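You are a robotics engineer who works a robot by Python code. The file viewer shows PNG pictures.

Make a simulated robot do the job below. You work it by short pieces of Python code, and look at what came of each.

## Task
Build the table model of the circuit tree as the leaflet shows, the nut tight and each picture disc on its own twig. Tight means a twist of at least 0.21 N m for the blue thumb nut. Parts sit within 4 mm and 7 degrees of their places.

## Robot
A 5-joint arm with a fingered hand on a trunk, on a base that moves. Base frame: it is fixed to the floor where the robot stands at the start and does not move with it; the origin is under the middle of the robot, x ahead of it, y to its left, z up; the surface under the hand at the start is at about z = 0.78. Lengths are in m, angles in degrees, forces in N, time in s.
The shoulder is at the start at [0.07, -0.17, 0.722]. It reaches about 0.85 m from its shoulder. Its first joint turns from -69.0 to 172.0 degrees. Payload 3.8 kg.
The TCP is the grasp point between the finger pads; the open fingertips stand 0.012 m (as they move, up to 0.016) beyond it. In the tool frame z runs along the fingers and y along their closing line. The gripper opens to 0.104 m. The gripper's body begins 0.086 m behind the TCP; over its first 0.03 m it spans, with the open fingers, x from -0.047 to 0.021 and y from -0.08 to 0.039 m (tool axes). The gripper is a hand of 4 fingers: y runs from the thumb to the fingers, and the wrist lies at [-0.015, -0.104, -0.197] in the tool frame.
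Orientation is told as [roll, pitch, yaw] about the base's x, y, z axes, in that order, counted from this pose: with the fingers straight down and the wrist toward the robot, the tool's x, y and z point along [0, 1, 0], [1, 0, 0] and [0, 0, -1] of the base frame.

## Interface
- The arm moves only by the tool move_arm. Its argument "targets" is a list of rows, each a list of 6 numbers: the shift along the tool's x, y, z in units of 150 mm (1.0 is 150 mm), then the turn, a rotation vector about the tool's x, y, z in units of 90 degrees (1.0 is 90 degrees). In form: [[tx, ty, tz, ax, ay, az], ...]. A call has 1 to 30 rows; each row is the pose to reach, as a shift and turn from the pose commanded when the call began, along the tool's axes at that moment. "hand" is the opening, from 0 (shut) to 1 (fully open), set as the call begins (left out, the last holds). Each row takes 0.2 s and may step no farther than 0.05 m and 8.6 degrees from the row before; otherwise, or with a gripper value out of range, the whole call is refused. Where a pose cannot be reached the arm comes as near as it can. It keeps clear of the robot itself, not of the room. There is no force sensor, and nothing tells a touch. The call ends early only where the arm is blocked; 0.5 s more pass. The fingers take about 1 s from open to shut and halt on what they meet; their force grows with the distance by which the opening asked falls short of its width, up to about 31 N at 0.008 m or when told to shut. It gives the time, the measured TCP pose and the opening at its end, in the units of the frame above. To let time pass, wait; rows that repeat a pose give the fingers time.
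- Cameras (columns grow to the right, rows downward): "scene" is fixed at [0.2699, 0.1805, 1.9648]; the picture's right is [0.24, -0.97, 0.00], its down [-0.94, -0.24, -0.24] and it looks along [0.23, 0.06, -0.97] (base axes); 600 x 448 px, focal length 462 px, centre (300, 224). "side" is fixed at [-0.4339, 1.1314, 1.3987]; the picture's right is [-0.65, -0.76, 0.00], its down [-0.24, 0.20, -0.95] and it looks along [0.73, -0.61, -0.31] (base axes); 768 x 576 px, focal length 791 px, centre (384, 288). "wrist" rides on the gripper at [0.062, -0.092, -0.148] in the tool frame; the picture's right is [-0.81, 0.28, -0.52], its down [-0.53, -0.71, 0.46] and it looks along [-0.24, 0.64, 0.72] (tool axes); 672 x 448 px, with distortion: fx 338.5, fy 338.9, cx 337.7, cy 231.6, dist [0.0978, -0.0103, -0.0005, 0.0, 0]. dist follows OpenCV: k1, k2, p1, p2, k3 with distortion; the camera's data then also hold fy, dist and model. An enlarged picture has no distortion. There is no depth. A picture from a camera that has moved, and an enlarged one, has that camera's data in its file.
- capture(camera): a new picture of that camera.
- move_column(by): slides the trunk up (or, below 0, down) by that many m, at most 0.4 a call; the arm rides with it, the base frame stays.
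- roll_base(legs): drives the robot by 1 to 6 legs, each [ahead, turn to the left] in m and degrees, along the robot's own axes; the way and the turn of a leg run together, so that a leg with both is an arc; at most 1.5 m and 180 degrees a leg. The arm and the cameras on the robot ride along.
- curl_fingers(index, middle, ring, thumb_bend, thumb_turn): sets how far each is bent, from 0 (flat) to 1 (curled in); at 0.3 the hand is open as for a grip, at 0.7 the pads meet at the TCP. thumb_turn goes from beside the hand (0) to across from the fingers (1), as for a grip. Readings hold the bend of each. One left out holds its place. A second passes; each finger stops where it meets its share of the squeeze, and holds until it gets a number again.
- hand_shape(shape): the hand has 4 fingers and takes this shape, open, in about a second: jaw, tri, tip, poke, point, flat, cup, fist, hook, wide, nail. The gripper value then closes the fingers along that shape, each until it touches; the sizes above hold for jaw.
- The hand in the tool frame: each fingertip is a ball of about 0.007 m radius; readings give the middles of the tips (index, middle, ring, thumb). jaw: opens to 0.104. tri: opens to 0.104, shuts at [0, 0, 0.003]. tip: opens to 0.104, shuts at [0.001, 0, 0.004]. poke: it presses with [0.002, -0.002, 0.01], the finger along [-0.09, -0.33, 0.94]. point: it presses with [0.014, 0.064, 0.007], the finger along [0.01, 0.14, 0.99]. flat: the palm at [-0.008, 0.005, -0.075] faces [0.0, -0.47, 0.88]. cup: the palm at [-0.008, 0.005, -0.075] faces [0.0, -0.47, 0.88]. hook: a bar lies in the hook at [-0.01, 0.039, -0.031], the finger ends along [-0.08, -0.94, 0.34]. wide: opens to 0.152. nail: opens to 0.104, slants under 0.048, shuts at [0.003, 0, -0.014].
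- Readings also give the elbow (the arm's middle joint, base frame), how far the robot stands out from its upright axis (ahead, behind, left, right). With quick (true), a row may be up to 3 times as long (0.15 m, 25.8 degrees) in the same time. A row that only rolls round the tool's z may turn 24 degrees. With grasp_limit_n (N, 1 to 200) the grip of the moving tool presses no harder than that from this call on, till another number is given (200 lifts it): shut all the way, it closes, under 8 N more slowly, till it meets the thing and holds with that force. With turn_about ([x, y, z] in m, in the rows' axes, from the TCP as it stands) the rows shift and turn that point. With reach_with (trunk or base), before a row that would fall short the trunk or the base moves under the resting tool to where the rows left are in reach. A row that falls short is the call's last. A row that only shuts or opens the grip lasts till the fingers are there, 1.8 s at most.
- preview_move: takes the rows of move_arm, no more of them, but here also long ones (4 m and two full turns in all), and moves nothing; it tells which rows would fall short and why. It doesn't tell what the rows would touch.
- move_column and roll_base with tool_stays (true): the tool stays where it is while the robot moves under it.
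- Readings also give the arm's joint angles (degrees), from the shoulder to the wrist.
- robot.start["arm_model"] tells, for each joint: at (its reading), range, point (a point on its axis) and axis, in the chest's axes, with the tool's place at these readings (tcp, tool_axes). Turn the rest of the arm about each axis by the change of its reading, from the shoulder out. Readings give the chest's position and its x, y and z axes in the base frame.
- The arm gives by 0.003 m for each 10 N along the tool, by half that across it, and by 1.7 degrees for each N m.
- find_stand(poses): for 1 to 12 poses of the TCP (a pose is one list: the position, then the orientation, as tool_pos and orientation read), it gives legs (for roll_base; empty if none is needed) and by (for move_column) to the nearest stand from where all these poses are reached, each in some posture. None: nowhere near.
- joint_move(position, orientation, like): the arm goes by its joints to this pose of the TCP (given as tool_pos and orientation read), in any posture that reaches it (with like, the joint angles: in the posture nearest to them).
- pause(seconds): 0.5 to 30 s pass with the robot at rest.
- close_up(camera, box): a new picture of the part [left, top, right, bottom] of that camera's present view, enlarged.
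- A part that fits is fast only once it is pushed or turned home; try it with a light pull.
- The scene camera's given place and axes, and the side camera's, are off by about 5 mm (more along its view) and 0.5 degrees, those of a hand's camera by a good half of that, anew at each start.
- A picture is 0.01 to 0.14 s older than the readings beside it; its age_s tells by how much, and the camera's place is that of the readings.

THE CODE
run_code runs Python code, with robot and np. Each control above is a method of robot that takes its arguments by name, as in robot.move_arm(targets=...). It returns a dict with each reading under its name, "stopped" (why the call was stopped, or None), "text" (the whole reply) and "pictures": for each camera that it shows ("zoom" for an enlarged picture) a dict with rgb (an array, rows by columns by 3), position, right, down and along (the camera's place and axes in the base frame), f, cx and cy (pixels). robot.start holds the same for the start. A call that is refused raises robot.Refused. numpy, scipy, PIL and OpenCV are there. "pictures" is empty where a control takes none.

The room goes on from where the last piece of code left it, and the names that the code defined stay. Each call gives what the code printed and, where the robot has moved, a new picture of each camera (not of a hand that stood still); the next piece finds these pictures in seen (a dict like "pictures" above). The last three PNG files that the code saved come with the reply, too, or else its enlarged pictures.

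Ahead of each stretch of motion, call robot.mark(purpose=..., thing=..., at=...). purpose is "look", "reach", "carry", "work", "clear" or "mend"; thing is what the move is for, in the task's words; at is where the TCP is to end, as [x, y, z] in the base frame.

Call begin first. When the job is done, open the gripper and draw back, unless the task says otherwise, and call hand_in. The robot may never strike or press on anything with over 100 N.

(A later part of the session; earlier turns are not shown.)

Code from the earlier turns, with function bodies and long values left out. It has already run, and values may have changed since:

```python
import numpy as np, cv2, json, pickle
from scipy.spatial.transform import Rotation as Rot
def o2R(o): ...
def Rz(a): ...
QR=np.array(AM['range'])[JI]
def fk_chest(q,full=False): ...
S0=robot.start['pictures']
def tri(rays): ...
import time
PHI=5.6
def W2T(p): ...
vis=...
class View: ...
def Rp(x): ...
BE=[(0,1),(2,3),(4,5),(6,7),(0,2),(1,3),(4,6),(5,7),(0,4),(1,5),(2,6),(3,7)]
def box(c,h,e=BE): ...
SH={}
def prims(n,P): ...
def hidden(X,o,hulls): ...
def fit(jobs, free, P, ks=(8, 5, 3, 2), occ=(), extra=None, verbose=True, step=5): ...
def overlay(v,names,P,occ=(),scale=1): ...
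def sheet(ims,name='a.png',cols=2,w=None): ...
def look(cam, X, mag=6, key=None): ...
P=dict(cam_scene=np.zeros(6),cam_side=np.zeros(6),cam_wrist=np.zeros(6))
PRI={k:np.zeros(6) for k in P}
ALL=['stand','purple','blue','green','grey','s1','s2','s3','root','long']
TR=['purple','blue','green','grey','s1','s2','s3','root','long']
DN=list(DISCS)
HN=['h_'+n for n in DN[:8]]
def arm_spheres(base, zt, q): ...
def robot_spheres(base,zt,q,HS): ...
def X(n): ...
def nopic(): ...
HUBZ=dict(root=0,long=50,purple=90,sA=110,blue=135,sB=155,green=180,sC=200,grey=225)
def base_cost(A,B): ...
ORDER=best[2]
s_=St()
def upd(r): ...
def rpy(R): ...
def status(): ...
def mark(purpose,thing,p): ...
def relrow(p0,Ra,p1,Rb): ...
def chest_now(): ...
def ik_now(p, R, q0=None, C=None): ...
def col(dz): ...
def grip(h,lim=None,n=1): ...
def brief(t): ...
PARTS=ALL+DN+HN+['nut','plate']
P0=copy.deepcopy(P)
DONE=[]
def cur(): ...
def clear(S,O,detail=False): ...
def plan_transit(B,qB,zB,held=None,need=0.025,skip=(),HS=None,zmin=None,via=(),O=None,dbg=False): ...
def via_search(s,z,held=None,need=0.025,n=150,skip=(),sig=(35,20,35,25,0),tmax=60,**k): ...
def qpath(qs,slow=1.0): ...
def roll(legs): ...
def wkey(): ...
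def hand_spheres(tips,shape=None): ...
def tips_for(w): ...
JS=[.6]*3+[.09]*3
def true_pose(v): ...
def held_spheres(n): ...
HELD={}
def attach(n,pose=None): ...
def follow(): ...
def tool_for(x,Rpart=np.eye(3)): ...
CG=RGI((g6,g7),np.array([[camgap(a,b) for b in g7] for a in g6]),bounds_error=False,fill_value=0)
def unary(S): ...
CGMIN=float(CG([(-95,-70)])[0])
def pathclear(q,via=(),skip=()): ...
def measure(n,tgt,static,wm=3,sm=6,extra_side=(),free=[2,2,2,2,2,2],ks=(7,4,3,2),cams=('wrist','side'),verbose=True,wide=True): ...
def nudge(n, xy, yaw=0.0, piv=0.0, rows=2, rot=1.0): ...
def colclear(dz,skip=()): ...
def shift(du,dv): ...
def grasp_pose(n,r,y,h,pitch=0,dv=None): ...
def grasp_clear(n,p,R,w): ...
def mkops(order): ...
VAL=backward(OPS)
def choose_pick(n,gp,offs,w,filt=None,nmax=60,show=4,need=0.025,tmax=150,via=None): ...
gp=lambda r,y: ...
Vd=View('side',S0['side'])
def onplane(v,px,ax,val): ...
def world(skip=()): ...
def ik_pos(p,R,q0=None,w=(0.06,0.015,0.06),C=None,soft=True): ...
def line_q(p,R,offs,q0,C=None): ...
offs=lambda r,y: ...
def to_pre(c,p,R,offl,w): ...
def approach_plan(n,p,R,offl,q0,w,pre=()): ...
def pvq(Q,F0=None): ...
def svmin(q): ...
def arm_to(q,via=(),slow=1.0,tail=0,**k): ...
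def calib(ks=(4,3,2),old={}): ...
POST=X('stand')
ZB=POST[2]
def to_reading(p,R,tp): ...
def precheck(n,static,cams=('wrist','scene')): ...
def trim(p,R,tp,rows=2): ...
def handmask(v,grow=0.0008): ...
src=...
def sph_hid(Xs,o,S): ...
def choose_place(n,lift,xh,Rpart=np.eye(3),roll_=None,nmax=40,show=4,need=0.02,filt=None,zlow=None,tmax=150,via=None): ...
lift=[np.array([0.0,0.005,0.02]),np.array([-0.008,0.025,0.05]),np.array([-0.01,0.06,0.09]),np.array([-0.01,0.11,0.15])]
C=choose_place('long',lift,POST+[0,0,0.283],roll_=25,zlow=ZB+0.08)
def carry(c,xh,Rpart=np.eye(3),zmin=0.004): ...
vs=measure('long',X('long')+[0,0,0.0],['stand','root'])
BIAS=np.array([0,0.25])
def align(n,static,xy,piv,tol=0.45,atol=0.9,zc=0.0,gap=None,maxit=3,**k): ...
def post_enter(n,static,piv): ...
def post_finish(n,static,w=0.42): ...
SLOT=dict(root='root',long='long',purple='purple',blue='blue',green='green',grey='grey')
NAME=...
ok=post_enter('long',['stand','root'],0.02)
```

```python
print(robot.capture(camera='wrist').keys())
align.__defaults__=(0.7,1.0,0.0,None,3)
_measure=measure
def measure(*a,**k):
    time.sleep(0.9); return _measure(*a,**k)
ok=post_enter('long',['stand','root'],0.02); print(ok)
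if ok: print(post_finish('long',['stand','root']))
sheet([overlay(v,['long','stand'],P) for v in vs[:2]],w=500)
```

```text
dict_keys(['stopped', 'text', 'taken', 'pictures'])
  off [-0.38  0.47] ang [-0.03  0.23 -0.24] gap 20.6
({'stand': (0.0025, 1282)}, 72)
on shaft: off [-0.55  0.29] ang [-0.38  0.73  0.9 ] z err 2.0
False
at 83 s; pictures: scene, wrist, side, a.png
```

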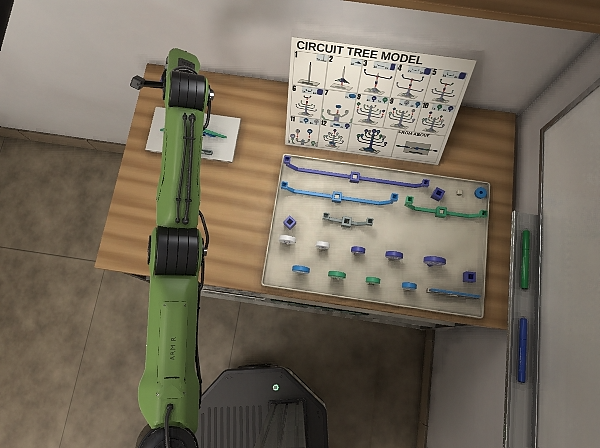

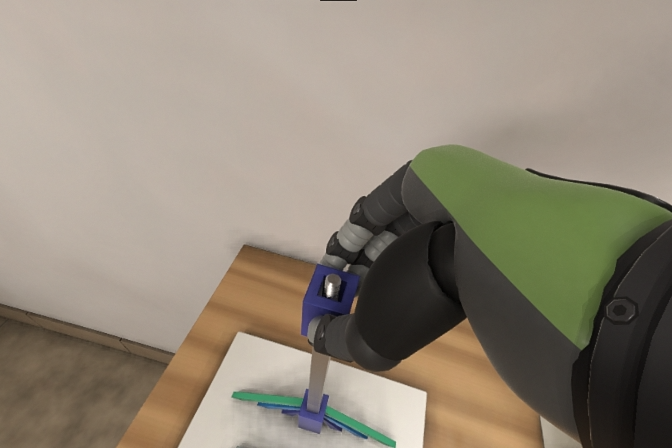

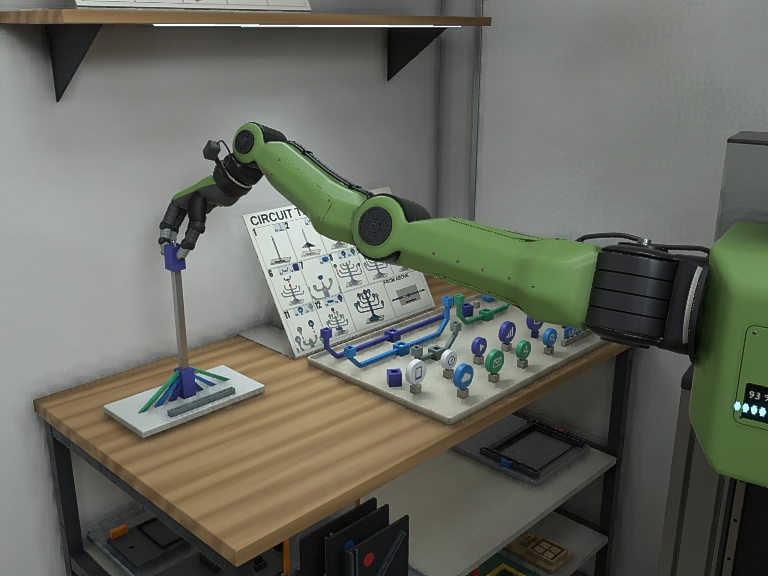

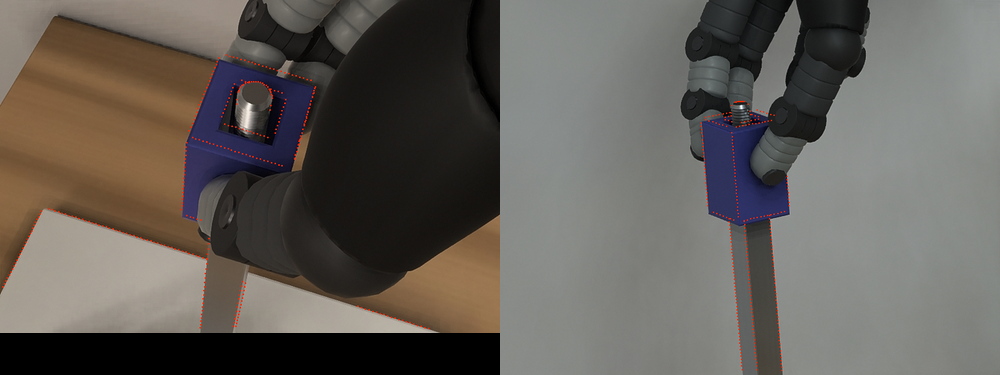

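```python
def score(S):
    tot=0
    for v,s in S:
        V=np.vstack([x for _,x,_ in prims(s['n'],P)]); uv=v.proj(V[s['I']]*(1-s['T'])+V[s['J']]*s['T'],P); r=((uv-s['hit'])*s['N']).sum(1); tot+=(s['w']*np.exp(-r*r/1.0)).sum()
    return tot
def multifit(vs,n,static,free,starts,ks=(6,4,3,2)):
    k=vs[0].key; x0=P[n].copy(); best=None; PRI[n]=x0
    for d in starts:
        P[n]=x0+np.r_[d,np.zeros(6-len(d))]; fr={n:free}
        if k: P['j_'+k]=np.zeros(6); fr['j_'+k]=JS
        sc_=score(fit([(v,[n]+list(static)) for v in vs],fr,P,ks=ks,occ=PARTS,verbose=False))
        if best is None or sc_>best[0]: best=(sc_,P[n].copy(),P['j_'+k].copy() if k else None,d)
    del PRI[n]; P[n]=best[1]
    if k: P['j_'+k]=best[2]
    return best[0]
def measure(n,tgt,static,wm=3,sm=6,extra_side=(),free=[2,2,2,2,2,2],cams=('wrist','side'),verbose=True,wide=True,starts=([0,0,0],[0,0,-2],[0,0,2],[1.3,1.3,0],[-1.3,-1.3,0])):
    time.sleep(0.9); k=wkey(); vs=[handmask(look(m,tgt,dict(wrist=wm,side=sm,scene=6)[m],k if m=='wrist' else None)) for m in cams]
    if wide and 'wrist' in cams: vs.append(handmask(View('wrist',robot.close_up(camera='wrist',box=[120,168,540,448])['pictures']['zoom'],k)))
    for x in extra_side: vs.append(handmask(look('side',x,6)))
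    sc_=multifit(vs,n,static,free,starts)
    if verbose: print(n,np.round(P[n],2),'score %.0f'%sc_,'j',np.round(P['j_'+k],2))
    if n==HELD.get('n'): attach(n,true_pose(vs[0]))
    return vs
t=time.time(); vs=measure('long',X('long')+[0,0,0.01],['stand','root']); print(time.time()-t,(ZB+0.227)*1e3)
im=[overlay(v,['long','stand'],P) for v in vs[:2]]
if X('long')[2]<ZB+0.2285: print(post_finish('long',['stand','root']))
sheet(im+[overlay(v,['long','stand'],P) for v in vs[:2]],w=450)
```

```text
long [ 782.35  523.88 1020.89   -0.15   -0.77    0.71] score 793 j [ 0.52 -0.43 -0.01  0.07 -0.1   0.02]
8.146043300628662 1020.3367494058788
seated: off [-0.4   0.01] ang [-0.75 -0.03 -0.39] z over seat 0.7
True
at 87 s; pictures: scene, wrist, side, a.png
```

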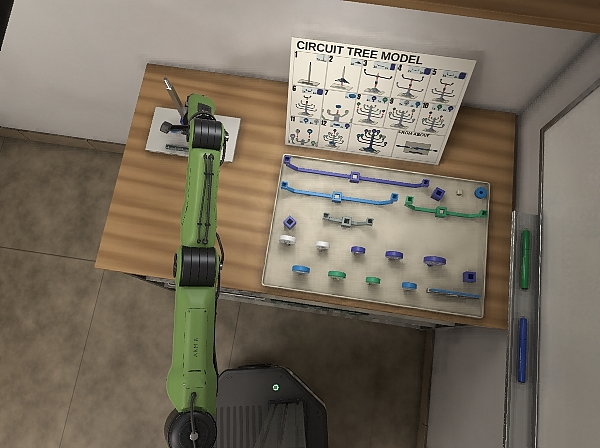

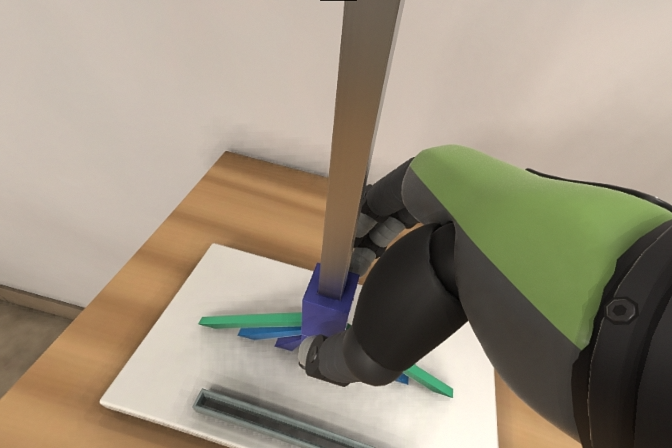

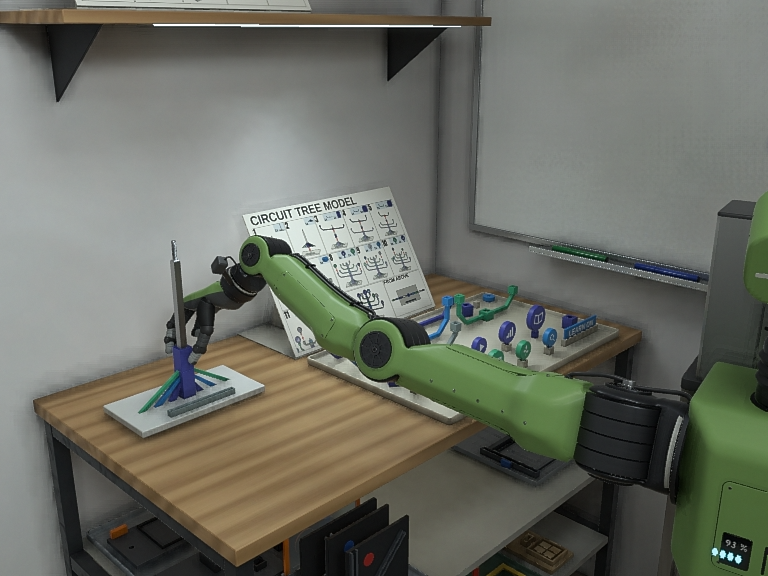

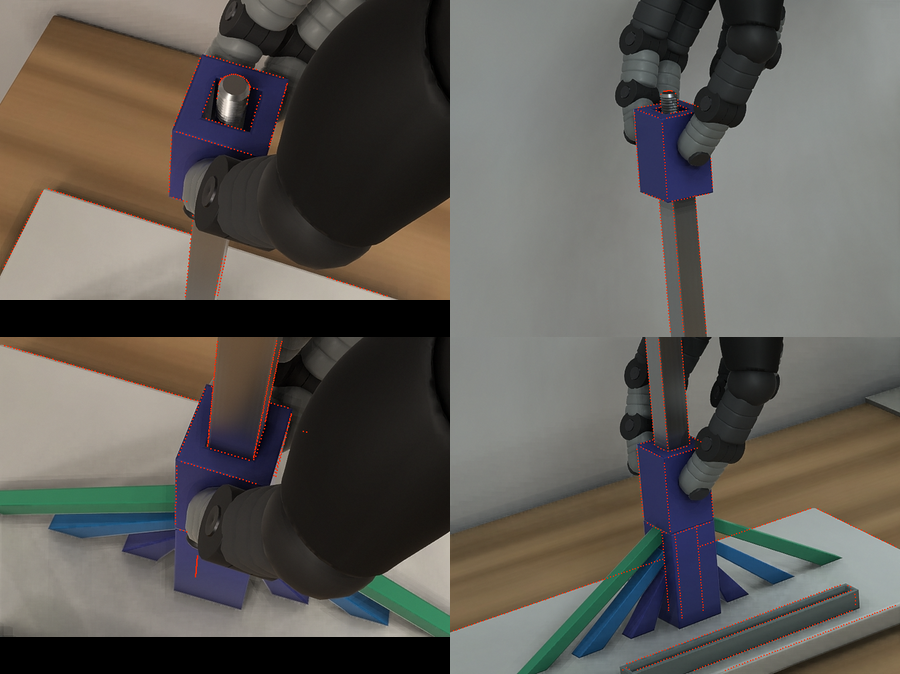

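```python
va=look('scene',(0.755,0.07,0.79),8); vb=look('side',(0.755,0.265,0.79),8); vc=look('scene',(0.755,0.265,0.79),8)
Vs=View('scene',S0['scene'])
a=tri([Vs.ray(260+205*140/1200,140+125*140/1200,P),Vd.ray(305+22*180/1228,305+356*180/1228,P)]); print(a)
print([np.round(onplane(Vs,px,2,a[0][2]),4) for px in((283.3,154),(489.6,182.8),(261.8,284.3))])
P['tray']=np.array([590,-12,783.8,0,0,0.]); P['d_tray']=np.array([338,556,4.5,9.])
def trayp(P):
    a,b,t,h=P['d_tray']; return [box([s*(a-t)/2,0,h/2],[t/2,b/2-6,h/2],BE[4:8]) for s in(1,-1)]+[box([0,s*(b-t)/2,h/2],[a/2-6,t/2,h/2],BE[8:]) for s in(1,-1)]
SH['tray']=trayp
sheet([overlay(v,['tray','purple'],P) for v in(va,vb,vc,look('scene',X('nut'),8))],w=500)
```

```text
(array([0.7581, 0.2682, 0.7932]), [np.float64(7.477224221484582e-05), np.float64(7.477224221528457e-05)])
[array([0.7595, 0.2701, 0.7932]), array([ 0.7598, -0.2859,  0.7932]), array([0.4044, 0.269 , 0.7932])]
at 87 s; pictures: a.png
```

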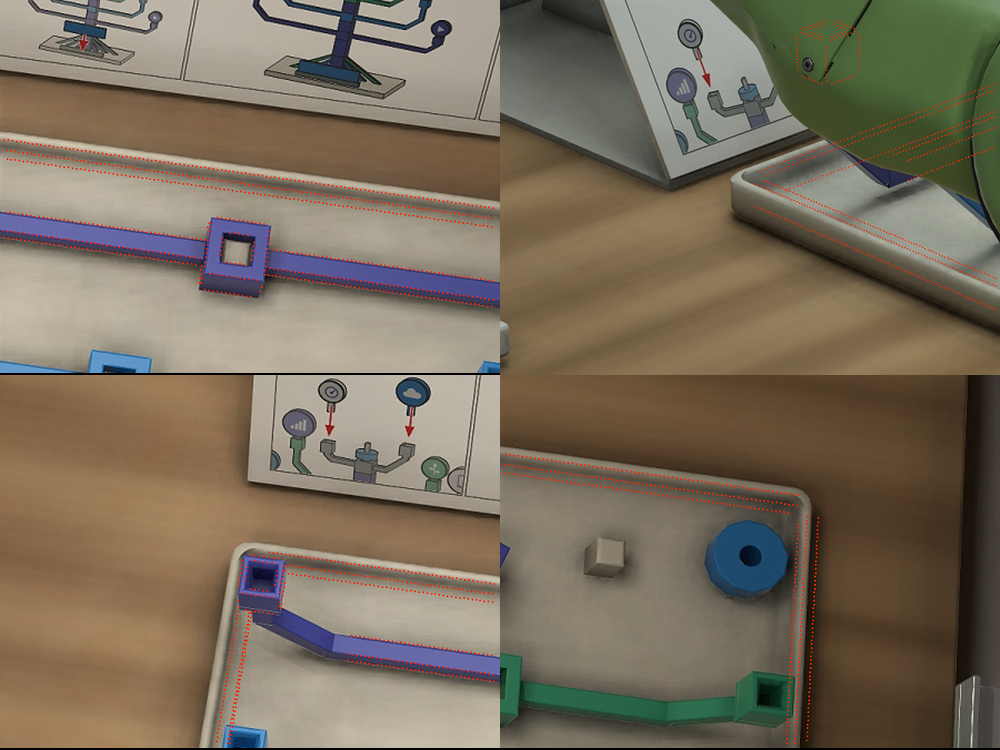

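```python
P['tray']=np.array([582.7,-8,783.8,0,0,0.]); P['d_tray']=np.array([357.5,558,4,9.8])
for n in('purple','blue','green'): P['peg_'+n]=np.r_[P[n][:3],0,0,0]
P['peg_x']=np.r_[onplane(Vs,(370+767*140/1200,160+270*140/1200),2,0.799)[:2]*1e3,783.8,0,0,0]; print(P['peg_x'])
PEGS=['peg_purple','peg_blue','peg_green','peg_x']
for n in PEGS: SH[n]=lambda P:[box([0,0,7.5],[5.8,5.8,7.5])]
P['h_plate']=np.array([452.4,-207,783.8,0,0,0.]); SH['h_plate']=lambda P:[box([0,0,7],[5.5,64,7])]
PARTS=ALL+DN+HN+['nut','plate','tray','h_plate']+PEGS
def vup(h=0.13,side=(0,0)): return lambda r,y:[np.array([0,0,0.022]),np.array([side[0]*0.3,side[1]*0.3,0.06]),np.array([side[0],side[1],h])]
gp=lambda r,y:grasp_pose('purple',22,P['purple'][3],0.0163)
print(grasp_clear('purple',*gp(0,0),0.034))
offs=vup(0.13,(-0.03,0)); C=choose_pick('purple',gp,offs,0.034); nopic()
```

```text
[ 721.4246 -206.252   783.8       0.        0.        0.    ]
{'tray': (-0.0008, 22), 'peg_purple': (0.0119, 47), 'table': (0.0022, 23)}
approach (-0.0008, 'tray', 33)
approach (-0.0008, 'tray', 33)
approach (-0.0008, 'tray', 33)
approach (-0.0008, 'tray', 33)
approach (-0.0008, 'tray', 33)
approach (-0.0008, 'tray', 33)
approach (-0.0008, 'tray', 33)
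approach (-0.0008, 'tray', 33)
approach (-0.0008, 'tray', 33)
approach (-0.0008, 'tray', 33)
approach (-0.0008, 'tray', 33)
approach (-0.0008, 'tray', 33)
approach (-0.0008, 'tray', 33)
approach (-0.0008, 'tray', 33)
approach (-0.0008, 'tray', 33)
approach (-0.0008, 'tray', 33)
approach (-0.0008, 'tray', 33)
approach (-0.0008, 'tray', 33)
approach (-0.0008, 'tray', 33)
approach (-0.0008, 'tray', 33)
approach (-0.0008, 'tray', 33)
approach (-0.0008, 'tray', 33)
approach (-0.0008, 'tray', 33)
approach (-0.0008, 'tray', 33)
approach (-0.0008, 'tray', 33)
approach (-0.0008, 'tray', 33)
approach (-0.0008, 'tray', 33)
approach (-0.0008, 'tray', 33)
approach (-0.0008, 'tray', 33)
approach (-0.0008, 'tray', 33)
approach (-0.0008, 'tray', 33)
approach (-0.0008, 'tray', 33)
approach (-0.0008, 'tray', 33)
approach (-0.0008, 'tray', 33)
approach (-0.0008, 'tray', 33)
approach (-0.0008, 'tray', 33)
approach (-0.0008, 'tray', 33)
approach (-0.0008, 'tray', 33)
approach (-0.0008, 'tray', 33)
approach (-0.0008, 'tray', 33)
approach (-0.0008, 'tray', 33)
approach (-0.0008, 'tray', 33)
approach (-0.0008, 'tray', 33)
approach (-0.0008, 'tray', 33)
approach (-0.0008, 'tray', 33)
approach (-0.0008, 'tray', 33)
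approach (-0.0008, 'tray', 33)
approach (-0.0008, 'tray', 33)
approach (-0.0008, 'tray', 33)
approach (-0.0008, 'tray', 33)
approach (-0.0008, 'tray', 33)
approach (-0.0008, 'tray', 33)
approach (-0.0008, 'tray', 33)
approach (-0.0008, 'tray', 33)
approach (-0.0008, 'tray', 33)
approach (-0.0008, 'tray', 33)
approach (-0.0008, 'tray', 33)
approach (-0.0008, 'tray', 33)
approach (-0.0008, 'tray', 33)
approach (-0.0008, 'tray', 33)
at 87 s; pictures: a.png
```

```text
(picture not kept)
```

```python
def gp(r,y): p,R=grasp_pose('purple',22,P['purple'][3],0.017); return p+[-0.001,0,0],R
print(grasp_clear('purple',*gp(0,0),0.032))
def choose_pick(n,gp,offs,w,filt=None,nmax=60,show=3,need=0.025,tmax=150,via=None,amin=0.002):
    C=[]; O=world(); HSo=hand_spheres(tips_for(w)); On=[o for o in world((n,)) if o[0] not in('table','tray')]; t0=time.time(); bad=[]
    for l in VAL[n]:
        S=l['A']; S2=S.copy(); near=np.hypot(S[:,0]-s_.base[0],S[:,1]-s_.base[1])<0.016; S2[near,:2]=s_.base[:2]
        c=base_cost(cur(),S2)[0]+np.abs(S[:,4:9]-s_.q).max(1)/25+np.abs(S[:,4:9]-s_.q).sum(1)/150+l['va']+abs(S[:,3]+gp(l['r'],l['y'])[0][2]-max(s_.zt,1.15))/0.12+np.maximum(0,24-S[:,6])*0.4
        C+=[(c[i],l['va'][i],l['r'],l['y'],S[i]) for i in range(len(S)) if filt is None or filt(S[i],l)]
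    C.sort(key=lambda x:x[0]); out=[]
    for c,v,r,y,s in C[:nmax]:
        if time.time()-t0>tmax or len(out)>=8: break
        p,R=gp(r,y); Cb=(np.array([s[0],s[1],0]),Rz(s[2])); q,zq,e=ik_now(p,R,s[4:9],C=Cb)
        if e>0.2 or CG([q[3:5]])[0]<CGMIN-0.003: continue
        zt=p[2]-zq; Cb=(np.array([s[0],s[1],zt]),Cb[1]); Q=line_q(p,R,offs(r,y),q,Cb); pp=Cb[0]+Cb[1]@fk_chest(Q[-1])[0]
        if np.linalg.norm(pp-p-offs(r,y)[-1])>0.003 or zt>1.47: continue
        ca=clear(np.vstack([robot_spheres(s[:3],zt,x,HSo) for x in qpath([q,*Q],0.15)[0]]),On)
        if ca[0]<amin: bad.append(ca[:2]); continue
        T=plan_transit(s[:3],Q[-1],pp[2],None,need,O=O,HS=HSo)
        if not T and via: 
            b=via_search(np.r_[s[:4],Q[-1]],pp[2],need=need,n=via,HS=HSo); T=[b[1]] if b else []
        if T: dq=np.abs(Q[-1]-s_.q); out.append((T[0]['cost']+v+dq.max()/25+dq.sum()/150+max(0,24-q[2])*0.4,r,y,np.r_[s[:4],q,s[9:]],T[0],ca,Q[-1]))
    out.sort(key=lambda x:x[0])
    if bad: print(len(bad),'approaches too close',bad[:2])
    for c,r,y,s,t,ca,qp in out[:show]: print('%.1f r%d y%d'%(c,r,y),np.round(s[:4],2),np.round(s[4:9]).astype(int),np.round(qp).astype(int),brief(t),'appr',ca[:2],np.round(t['via']))
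    return out
C=choose_pick('purple',gp,offs,0.032); nopic()
```

```text
{'tray': (0.0009, 22), 'peg_purple': (0.0101, 11), 'table': (0.0029, 23)}
235.7 r25 y0 [ -0.04   0.1  105.     0.36] [150 131  40 -69 -42] [152 125  64 -98 -40] cost 6.3 col +0.283 ba legs [[0.0, 4.17], [-0.16, 0.0]] col +0.000 clear (0.0261, 'shelf', 900) end (0.0991, 'blue', 58) appr (0.0101, 'peg_purple') []
237.5 r25 y0 [ -0.08   0.1  100.     0.36] [142 126  22 -59 -38] [145 120  48 -92 -36] cost 6.7 col +0.269 ba legs [[0.0, -20.1], [-0.15, 19.24]] col +0.000 clear (0.0433, 'shelf', 490) end (0.0985, 'blue', 57) appr (0.0101, 'peg_purple') []
237.8 r25 y0 [ -0.04   0.05 110.     0.37] [150 132  40 -66 -39] [153 126  66 -95 -38] cost 6.7 col +0.291 ba legs [[0.0, -7.99], [-0.21, 17.13]] col +0.000 clear (0.0252, 'shelf', 283) end (0.0987, 'blue', 58) appr (0.0101, 'peg_purple') []
at 87 s; pictures: a.png
```

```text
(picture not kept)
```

```python
def near_static(n,rad=0.2): return [m for m in TR+DN if m!=n and m not in DONE and np.linalg.norm((X(m)-X(n))[:2])<rad]
def selfviews(n,dz=0.02):
    time.sleep(0.7); k=wkey()
    return [handmask(look('wrist',X(n)+[0,0,dz],2.5,k)),handmask(View('wrist',robot.close_up(camera='wrist',box=[0,100,480,420])['pictures']['zoom'],k))]
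def selfloc(views,names,verbose=False):
    k=views[0].key; best=None
    for d in([0,0,0],[1.5,0,0],[-1.5,0,0],[0,1.5,0],[0,-1.5,0]):
        P['j_'+k]=np.r_[d,0,0,0.]; sc_=score(fit([(v,names) for v in views],{'j_'+k:[.9]*3+[.09]*3},P,ks=(6,4,2),occ=PARTS,verbose=False,step=7))
        if best is None or sc_>best[0]: best=(sc_,P['j_'+k].copy())
    P['j_'+k]=best[1]; print('  selfloc j',np.round(best[1],2),'score %.0f'%best[0]); return true_pose(views[0])
def reach(n,c,gp,offs,w):
    pg,Rg=gp(c[1],c[2]); ol=offs(c[1],c[2]); mark('reach',NAME[n],pg)
    pre=to_pre(c,pg,Rg,ol,w)
    qg,via=approach_plan(n,pg,Rg,ol,c[3][4:9],w,pre)
    if pre: cl=pathclear(via[-2],via[:-2]); assert cl[0]>0.008,cl
    arm_to(via[-1],via=via[:-1],hand=w/0.104,slow=0.9 if pre else 0.7)
    return enter(n,pg,Rg,qg)
def enter(n,pg,Rg,qg):
    global vs
    st_=near_static(n); vs=selfviews(n); tp=selfloc(vs,[n]+st_)
    pr,Rr=to_reading(pg,Rg,tp); q,e=ik_pos(pr,Rr,qg,soft=False); print('  rot err',np.round(e,2),'dist',np.round((pr-s_.p)*1e3,1))
    arm_to(q,slow=0.3)
    vs=selfviews(n); tp=selfloc(vs,[n]+st_); Rn=Rz(rpy(Rg)[2]); err=Rn.T@(tp[0]-pg)*1e3
    print('  err',np.round(err,1),'rpy',np.round(rpy(tp[1]),1),'tips',np.round((s_.tips[[0,1,3]]@tp[1].T+tp[0]-X(n))@Rn*1e3,1).tolist())
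    return tp,err
tp,err=reach('purple',C[0],gp,offs,0.032); status()
sheet([overlay(vs[0],['purple','blue'],P)],w=500)
```

```text
rot err [-0.   -0.89  0.04] q [148.7 131.1  38.6 -68.  -42. ] clear {'purple': 0.0036, 'tray': 0.0011, 'peg_purple': 0.0101, 'table': 0.0031}
  selfloc j [-0.37  0.98 -0.44  0.02  0.02  0.01] score 562
  rot err [ 0.   -0.51  0.02] dist [  1.4   0.1 -19.2]
  selfloc j [-0.93  0.77 -0.54 -0.01  0.02  0.06] score 573
  err [0.1 0.2 1.7] rpy [21.2 -0.3 -0. ] tips [[21.8, 8.6, 17.9], [21.7, -8.0, 11.6], [-24.1, 0.2, 15.5]]
t 98.6 tcp [722.6  70.6 803.1] rpy [21.2 -0.3 -0.1] base [ -0.041   0.103 105.041] zt 1.2103 q [149.2 131.   39.5 -68.6 -42.1] w 0.0334 | fk err [ 0.2 -0.  -0.1] [-0.21 -0.09 -0.08]
at 99 s; pictures: scene, wrist, side, a.png
```

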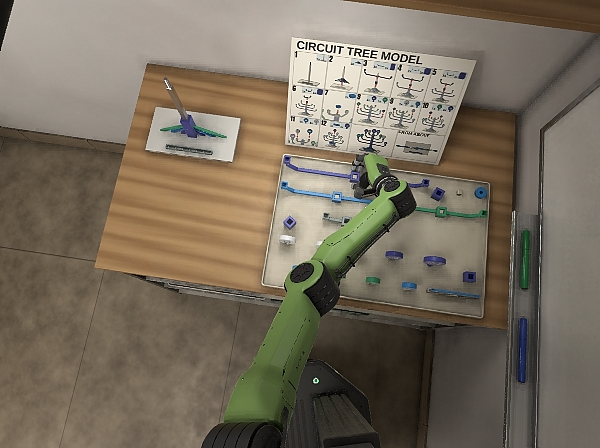

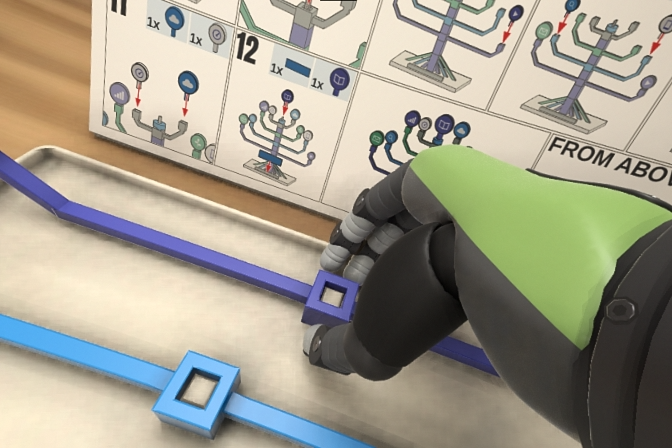

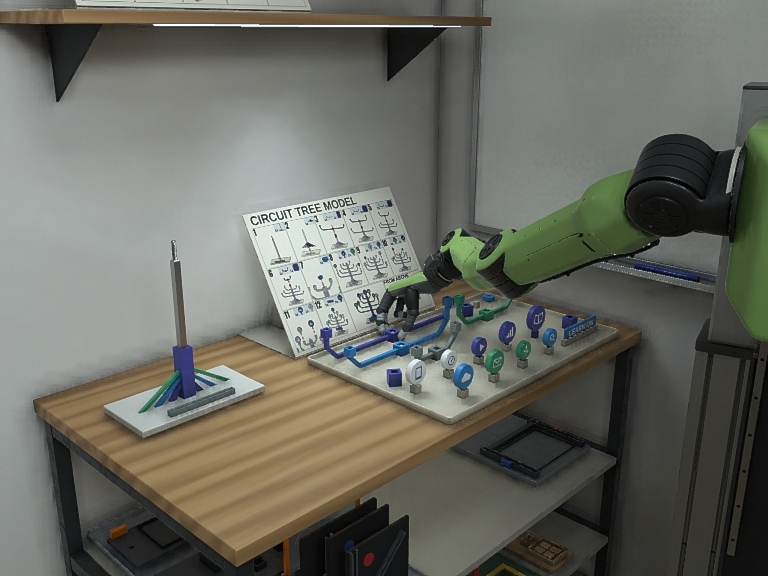

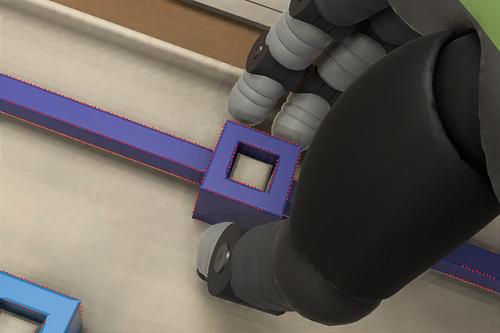

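```python
cw=robot.capture(camera='wrist')['pictures']['wrist']; v0=View('wrist',S0['wrist']); Rs=Rz(-PHI)@o2R(robot.start['orientation']); ps=W2T(robot.start['tool_pos'])
M1=(Rs.T@(v0.p-ps),Rs.T@v0.R)
print(M1[0],Rot.from_matrix(M1[1]).as_rotvec())
MOUNT=M1
def tool_of(v): R=v.R@MOUNT[1].T; return v.p-R@MOUNT[0],R
p_,R_=tool_of(View('wrist',cw)); print((p_-s_.p)*1e3,np.degrees(Rot.from_matrix(R_@s_.R.T).as_rotvec()))
_handmask=handmask
def handmask(v,grow=0.0008):
    if v.cam=='wrist': s_.p,s_.R=tool_of(v)
    return _handmask(v,grow)
vs=selfviews('purple'); tp=selfloc(vs,['purple','blue']); pg,Rg=gp(0,0); print((tp[0]-pg)*1e3)
nopic()
```

```text
[ 0.0623 -0.092  -0.1483] [-0.5789  0.844   2.4876]
[-0.3715 -1.3906 -0.8839] [-0.0825  0.0361 -0.0059]
  selfloc j [-0.93  0.76 -0.54 -0.01  0.02  0.06] score 572
[-0.2255 -1.2379  0.8483]
at 99 s; pictures: a.png
```

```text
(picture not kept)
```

```python
def take(n,lim=12,static=None):
    global vs
    grip(0,lim); time.sleep(0.5); k=wkey()
    vs=[handmask(look('wrist',X(n)+[0,0,0.01],2.5,k)),handmask(View('wrist',robot.close_up(camera='wrist',box=[0,100,480,420])['pictures']['zoom'],k))]
    x0=P[n].copy(); multifit(vs,n,near_static(n) if static is None else static,[1.5,1.5,0.3,2,1,1],([0,0,0],[1.5,0,0],[-1.5,0,0])); attach(n,true_pose(vs[0]))
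    print('closed w',s_.w,'part moved',np.round(P[n]-x0,1),'in hand',np.round(HELD['t']*1e3,1))
take('purple')
def lift_offs(h=0.13,side=(0,0)): return [np.array([0,0,0.01]),np.array([0,0,0.024]),np.array([side[0]*0.3,side[1]*0.3,0.06]),np.array([side[0],side[1],h])]
C=choose_place('purple',lift_offs(0.13,(-0.01,0)),POST+[0,0,0.283],zlow=ZB+0.105); nopic()
```

```text
closed w 0.0215 part moved [-0.4 -0.7 -0.1 -1.  -0.6 -0.6] in hand [-4.7  0.1 17.1]
lift [147. 125.  57. -92. -37.] {'tray': 0.0093, 'peg_purple': -0.001, 'table': 0.0023}
228.1 [-0.08  0.55 85.    0.08] [119  96  29 -85 -13] cost 5.6 col +0.010 ba legs [[0.45, -20.04]] col -0.025 clear (0.0207, 'stand', 9810) end (0.0255, 'stand', 4706) []
228.2 [-0.08  0.5  85.    0.04] [116  90  32 -88  -7] cost 4.5 col +0.000 ba legs [[0.4, -18.78]] col -0.060 clear (0.0208, 'shelf', 10832) end (0.0208, 'shelf', 10) []
229.2 [-0.04  0.6  90.    0.11] [124 106  41 -93 -21] cost 7.6 col +0.008 ab legs [[0.0, -15.12], [0.5, 0.0]] col +0.000 clear (0.0251, 'stand', 13274) end (0.0252, 'stand', 198) []
229.3 [-0.04  0.55 95.    0.09] [122 107  44 -94 -17] cost 7.5 col -0.006 ab legs [[0.0, -20.22], [0.45, 10.18]] col +0.000 clear (0.0255, 'stand', 14231) end (0.0255, 'stand', 198) []
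at 100 s; pictures: scene, wrist, side, a.png
```

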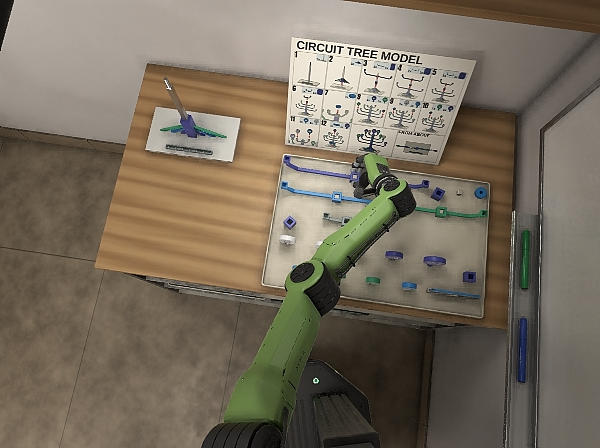

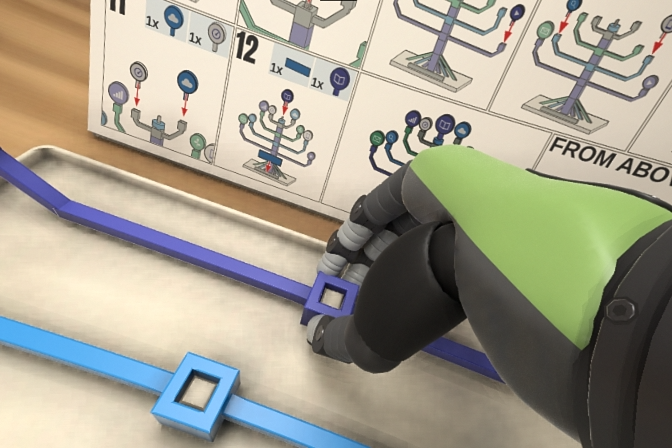

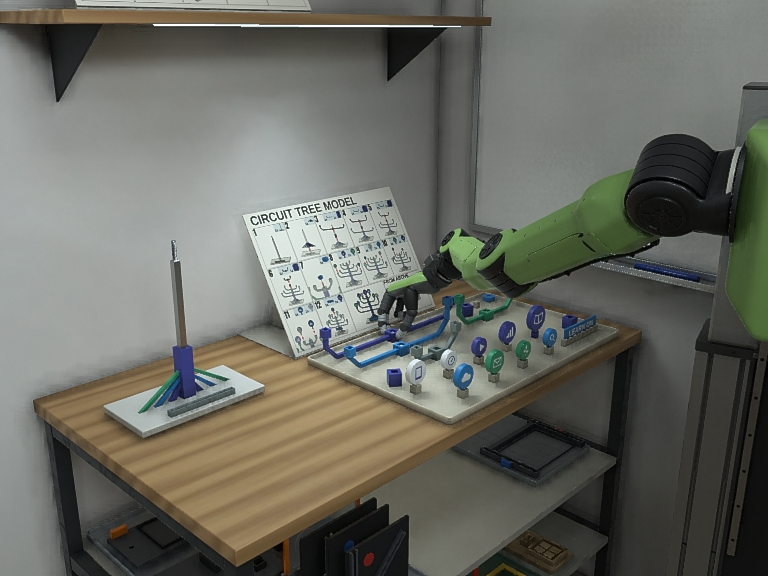

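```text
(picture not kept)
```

```python
def arm_to(q,via=(),slow=1.0,tail=0,first=(),**k):
    for f in (1,0.93,0.85,0.75,0.65,0.5):
        Q,F=qpath([first[-1] if len(first) else s_.q,*via,q],slow*f); Q=list(Q)
        if len(first): Q=[s_.q,*first[:-1]]+Q
        Q+=[Q[-1]]*tail; F=[fk_chest(x) for x in Q]
        rows=[relrow(*F[0],*x) for x in F[1:31]]; bad=robot.preview_move(targets=rows).get('would fall short')
        if not bad: break
    else: raise RuntimeError(bad)
    i=0
    while i<len(F)-1:
        j=min(i+30,len(F)-1); rows=[relrow(*F[i],*x) for x in F[i+1:j+1]]
        if i:
            bad=robot.preview_move(targets=rows).get('would fall short')
            if bad: print('second part',bad); return arm_to(q,via=Q[i+1:-1:3],slow=slow*0.8,**k)
        r=upd(robot.move_arm(targets=rows,**k)); i=j
        if r.get('stopped'): raise RuntimeError(r['text'])
    return r
def hangs(n):
    global vs
    x0=P[n].copy(); vs=measure(n,X(n)+[0,0,0.01],[],wm=2.2,sm=3 if n in TR[:4] else 6,verbose=False,free=[2,2,2,3,3,3]); d=P[n]-x0; print('  in-hand change',np.round(d,1)); return np.abs(d[:3]).max()<4 and np.abs(d[3:]).max()<4
def carry(c,xh,Rpart=np.eye(3),zmin=0.004):
    _,r,y,s,t,Ql=c; n=HELD['n']; ph,Rh=tool_for(xh,Rpart); same=abs(t['z1']-s_.zt)<0.01; merged=same and (t['order']=='ab' or not t['legs'])
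    if merged:
        e_=t['end']; q,zq,e=ik_now(ph,Rh,s[4:9],C=(np.array([e_[0],e_[1],s_.zt]),Rz(e_[2])) if t['legs'] else None); assert e<0.3
        print('z at arrival %+.1f'%((zq-ph[2])*1e3)); assert zq>ph[2]+zmin
        arm_to(q,via=[*Ql[2:],*t['via']],first=Ql[:2],slow=0.85); follow()
        if t['legs']: assert hangs(n); roll(t['legs']); follow()
    else:
        arm_to(Ql[-1],via=Ql[2:-1],first=Ql[:2],slow=0.7); follow(); assert hangs(n); ph,Rh=tool_for(xh,Rpart)
        if not same: col(t['z1']-s_.zt); follow()
        if t['order']=='ba':
            if t['legs']: roll(t['legs']); follow()
            q,zq,e=ik_now(ph,Rh,s[4:9]); assert e<0.3,(q,e)
            if zq<ph[2]+zmin: col(ph[2]+0.015-zq); follow()
            cl=pathclear(q,t['via']); print('arm path',cl,np.round(q,1),round(zq,3)); assert cl[0]>0.007
            arm_to(q,via=t['via']); follow()
        else:
            e_=t['end']; q,zq,e=ik_now(ph,Rh,s[4:9],C=(np.array([e_[0],e_[1],s_.zt]),Rz(e_[2]))); assert e<0.3
            cl=pathclear(q,t['via']); assert cl[0]>0.01,cl
            arm_to(q,via=t['via']); follow(); roll(t['legs']); follow()
    status()
mark('carry','purple branch',tool_for(POST+[0,0,0.09])[0])
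c=C[2]; c[4]['z1']=s_.zt
carry(c,POST+[0,0,0.283])
STK=['stand','root','long']
vs=measure('purple',X('purple')+[0,0,0.0],STK,extra_side=[X('purple')+[0,0.15,0.04],X('purple')+[0,-0.15,0.03]]); print('offset',P['purple'][:2]-P['stand'][:2],'gap',P['purple'][2]-P['stand'][2]-275.2)
sheet([overlay(v,['purple','stand'],P) for v in vs[:2]+vs[3:]],w=500)
```

```text
z at arrival +11.5
  in-hand change [-0.4 -0.  -1.  -0.3 -0.3 -0.3]
t 106.7 tcp [ 786.2  512.3 1106. ] rpy [21.7  0.2  0.2] base [-0.037  0.599 89.27 ] zt 1.2094 q [124.2 105.5  41.  -92.9 -20.4] w 0.0204 | fk err [ 0.4 -0.2  0.6] [-0.09  0.02  0.  ]
purple [ 785.43  514.21 1086.31    1.07   -0.35    1.  ] score 1410 j [-0.25 -0.77 -0.82 -0.01  0.09  0.  ]
offset [ 2.8223 -9.3949] gap 17.769411558491868
at 107 s; pictures: scene, wrist, side, a.png
```

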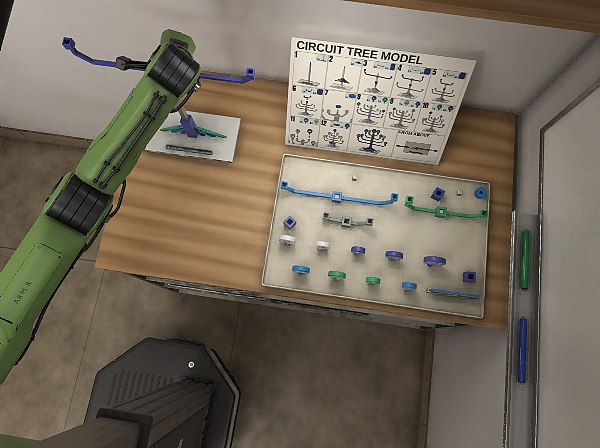

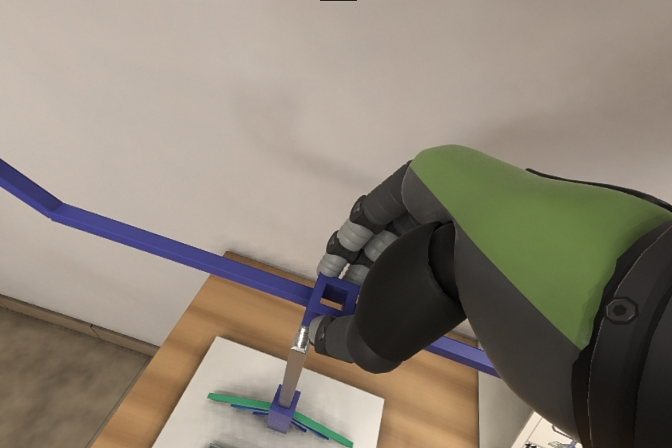

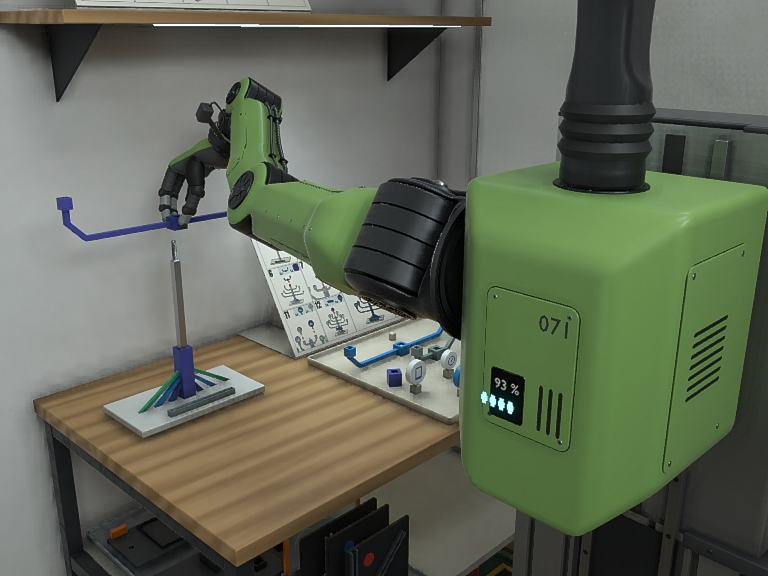

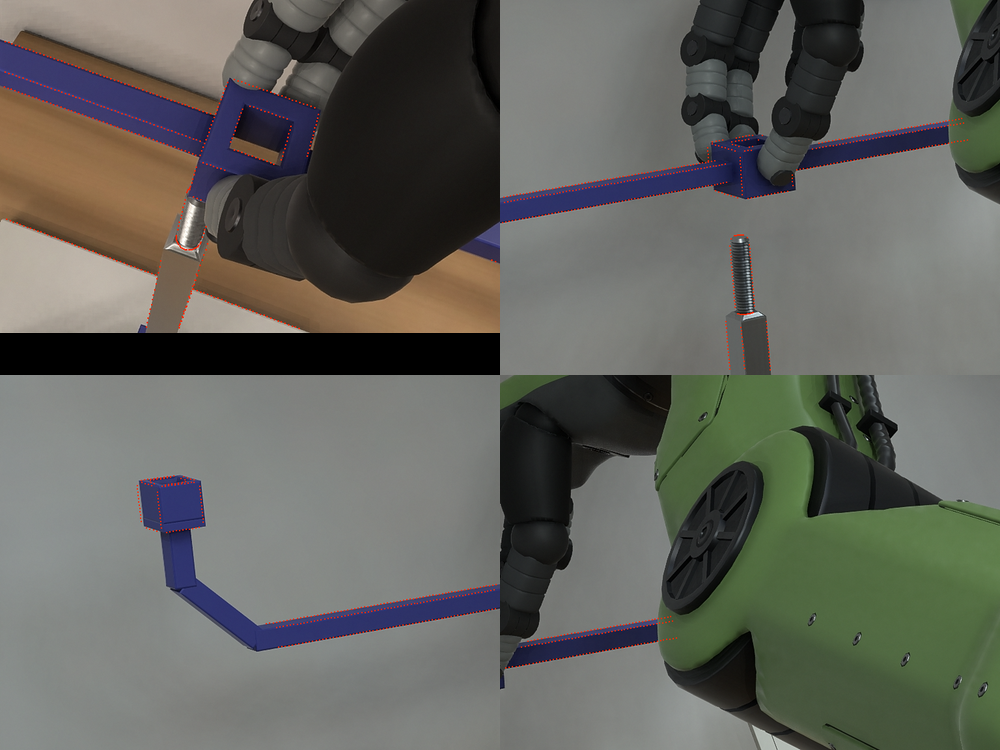

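```python
ok=post_enter('purple',STK,0.01); print(ok)
im=[overlay(v,['purple','stand'],P) for v in vs[:2]]
if ok: print(post_finish('purple',STK))
sheet(im+[overlay(v,['purple','stand'],P) for v in vs[:2]],w=450)
```

```text
off [ 2.76 -9.82] ang [ 1.07 -0.35  1.  ] gap 17.8
nudge [-2.75  9.98] dz 29.9 dq [-3.2  -1.73  2.73 -3.    3.58]
  off [-1.23 -0.94] ang [-0.24  0.14 -0.03] gap 46.7
nudge [1.22 0.94] dz -1.3 dq [ 0.09 -0.04 -0.36  0.38 -0.12]
  off [0.64 1.02] ang [-2.25  1.11 -0.62] gap 45.8
nudge [-0.68 -1.1 ] dz -9.1 dq [ 2.77  0.27  0.05  0.23 -3.51]
  off [0.37 0.45] ang [ 0.   -0.02 -0.06] gap 37.9
({'stand': (0.003, 1318), 'long': (0.0046, 3274)}, 72)
on shaft: off [-0.08  0.09] ang [ 1.09 -0.78 -0.12] z err 0.0
True
seated: off [0.32 0.25] ang [-0.02 -0.84 -0.01] z over seat 0.4
True
at 115 s; pictures: scene, wrist, side, a.png
```

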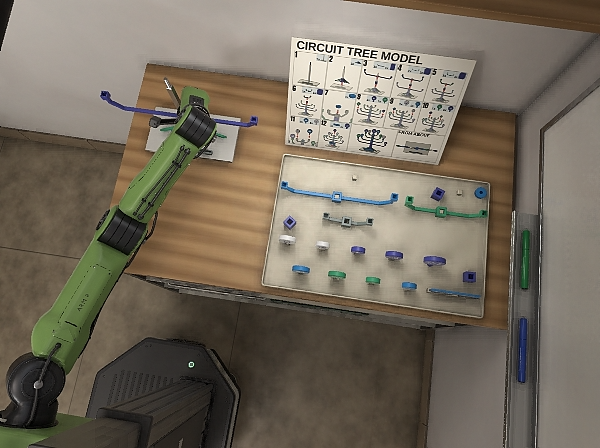

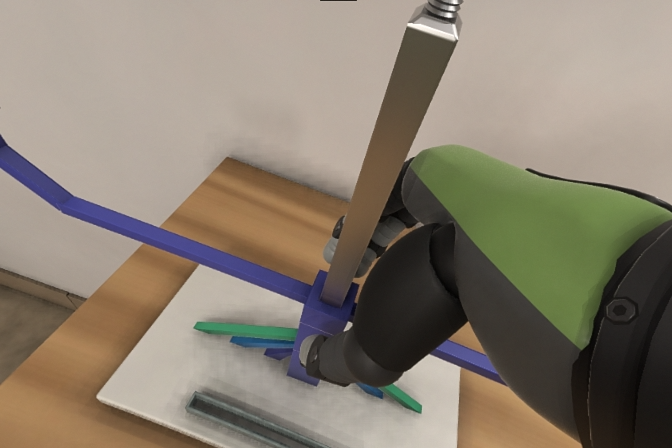

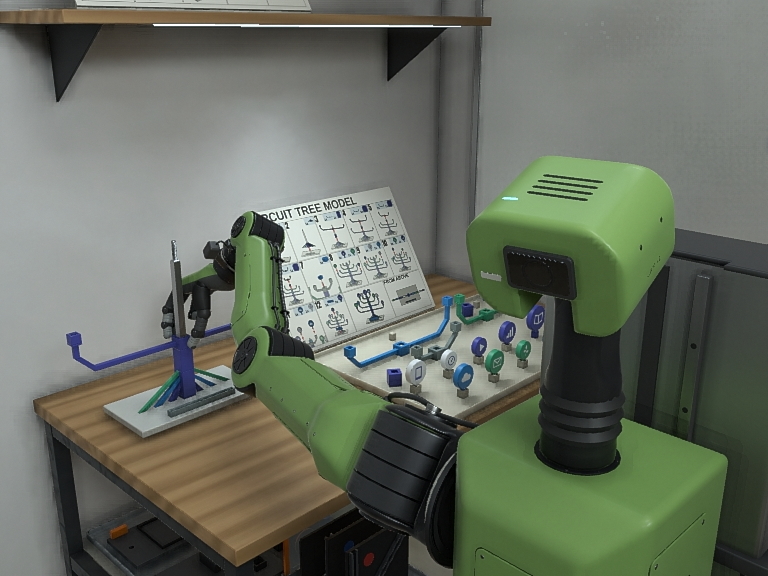

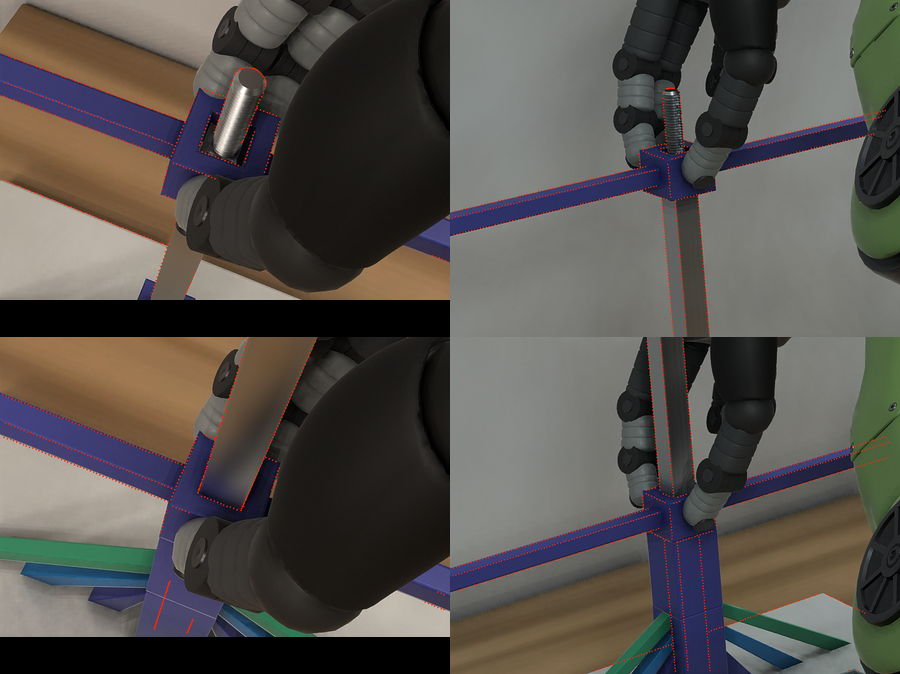

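```python
def align(n,static,xy,piv,tol=0.9,atol=1.3,zc=0.0,gap=None,maxit=3,**k):
    global vs
    for it in range(maxit+1):
        c0=(X(n)+Rp(P[n])@[0,0,piv])[:2]*1e3; c=c0-xy; a=np.abs(P[n][3:]).max(); g=gap()
        print('  off',np.round(c,2),'ang',np.round(P[n][3:],2),'gap %.1f'%(g*1e3))
        if np.abs(c).max()<tol and a<atol: return True
        if it==maxit: return False
        row,dz=nudge(n,xy+(0.2*c if np.abs(c).max()<2.5 else 0),piv=piv,rot=0.9 if a>0.7 else 0.5)
        if g+dz<0.003: col(0.008-g-dz); follow()
        upd(robot.move_arm(targets=[row]*2)); follow()
        vs=measure(n,X(n)+[0,0,zc],static,verbose=False,**k)
STK=['stand','root','long','purple']
def spacer_gp(n): return lambda r,y:grasp_pose(n,r,y+P[n][3]-P0[n][3],0.0195)
n='s1'; gp=spacer_gp(n)
for l in VAL[n]: print(round(l['y']),round(l['va'].min(),1),grasp_clear(n,*gp(l['r'],l['y']),0.036))
offs=vup(0.13); C=choose_pick(n,gp,offs,0.036); nopic()
```

```text
-126 224.3 {'phone': (-0.0097, 27), 'h_phone': (0.0108, 20), 'tray': (0.0113, 46), 'table': (0.0051, 23)}
-36 216.4 {'phone': (-0.0105, 40), 'h_phone': (0.011, 46), 'table': (0.0051, 23)}
54 221.0 {'table': (0.0051, 23)}
43 approaches too close [(-0.0105, 'phone'), (-0.0105, 'phone')]
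232.2 r25 y54 [ -0.08   0.   120.     0.41] [149 130  34 -93 -69] [ 129  122   27 -108  -53] cost 9.1 col +0.225 ba legs [[-0.6, -6.65], [0.0, 37.36]] col +0.000 clear (0.0502, 'stand', 31) end (0.0896, 'phone', 34) appr (0.0184, 'phone') []
232.6 r25 y54 [ -0.08   0.05 115.     0.44] [149 131  28 -90 -73] [ 132  123   25 -107  -55] cost 9.0 col +0.253 ba legs [[-0.55, -7.38], [0.0, 33.1]] col +0.000 clear (0.0365, 'shelf', 7) end (0.0899, 'phone', 34) appr (0.0195, 'phone') []
232.9 r25 y54 [ -0.08   0.1  110.     0.45] [147 132  23 -89 -77] [ 133  124   22 -107  -55] cost 8.7 col +0.267 ba legs [[-0.5, -8.26], [0.0, 28.97]] col +0.000 clear (0.0267, 'shelf', 7) end (0.0898, 'phone', 34) appr (0.0198, 'phone') []
at 115 s; pictures: a.png
```

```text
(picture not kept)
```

```python
tp,err=reach(n,C[1],gp,offs,0.036); status()
if np.abs(err).max()<1.9:
    take(n); C=choose_place(n,lift_offs(0.13),POST+[0,0,0.283],zlow=ZB+0.125)
sheet([overlay(vs[0],[n],P)],w=400)
```

```text
rot err [-0.    0.16 -0.01] q [148.9 131.2  29.5 -91.1 -73.2] clear {'s1': 0.0058, 'table': 0.005}
  selfloc j [-0.82  0.3   0.07  0.01  0.03  0.  ] score 182
  rot err [ 0.   -0.17  0.01] dist [  1.7   0.5 -21.6]
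  selfloc j [ 1.23  0.37 -0.44  0.   -0.03 -0.02] score 216
  err [-0.6 -0.5  0.7] rpy [24.6 -0.3 54.9] tips [[24.8, 8.7, 20.3], [24.3, -8.9, 13.5], [-26.8, -1.7, 16.9]]
t 126.9 tcp [572.8 222.5 804.4] rpy [24.66 -0.26 54.93] base [ -0.079   0.047 115.464] zt 1.2388 q [149.1 131.1  30.2 -91.4 -73.6] w 0.0368 | fk err [-2.  -0.2  0.5] [-0.13 -0.09  0.05]
closed w 0.0202 part moved [-0.5 -0.1  0.   1.9 -0.2 -0.5] in hand [-6.7 -1.1 19.2]
lift [ 132.  123.   25. -107.  -54.] {'table': 0.0025}
221.2 [ -0.08   0.4  100.     0.07] [116 101  34 -82   0] cost 6.4 col +0.000 ba legs [[0.36, -50.56], [0.0, 35.1]] col -0.050 clear (0.0351, 'shelf', 5893) end (0.0259, 'stand', 1431) []
221.3 [-0.04  0.65 80.    0.06] [125  97  39 -95 -17] cost 7.3 col +0.000 ba legs [[0.0, -22.84], [0.61, -12.62]] col -0.062 clear (0.0268, 'shelf', 5273) end (0.0259, 'stand', 1431) []
221.6 [-0.08  0.45 95.    0.07] [118  99  35 -85  -3] cost 6.5 col +0.000 ba legs [[0.0, -30.14], [0.4, 9.68]] col -0.059 clear (0.0289, 'shelf', 5171) end (0.0259, 'stand', 1431) []
222.2 [-0.08  0.5  90.    0.06] [119  97  34 -86  -7] cost 6.6 col +0.000 ba legs [[0.0, -25.18], [0.45, -0.28]] col -0.060 clear (0.028, 'shelf', 4894) end (0.0259, 'stand', 1431) []
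at 129 s; pictures: scene, wrist, side, a.png
```

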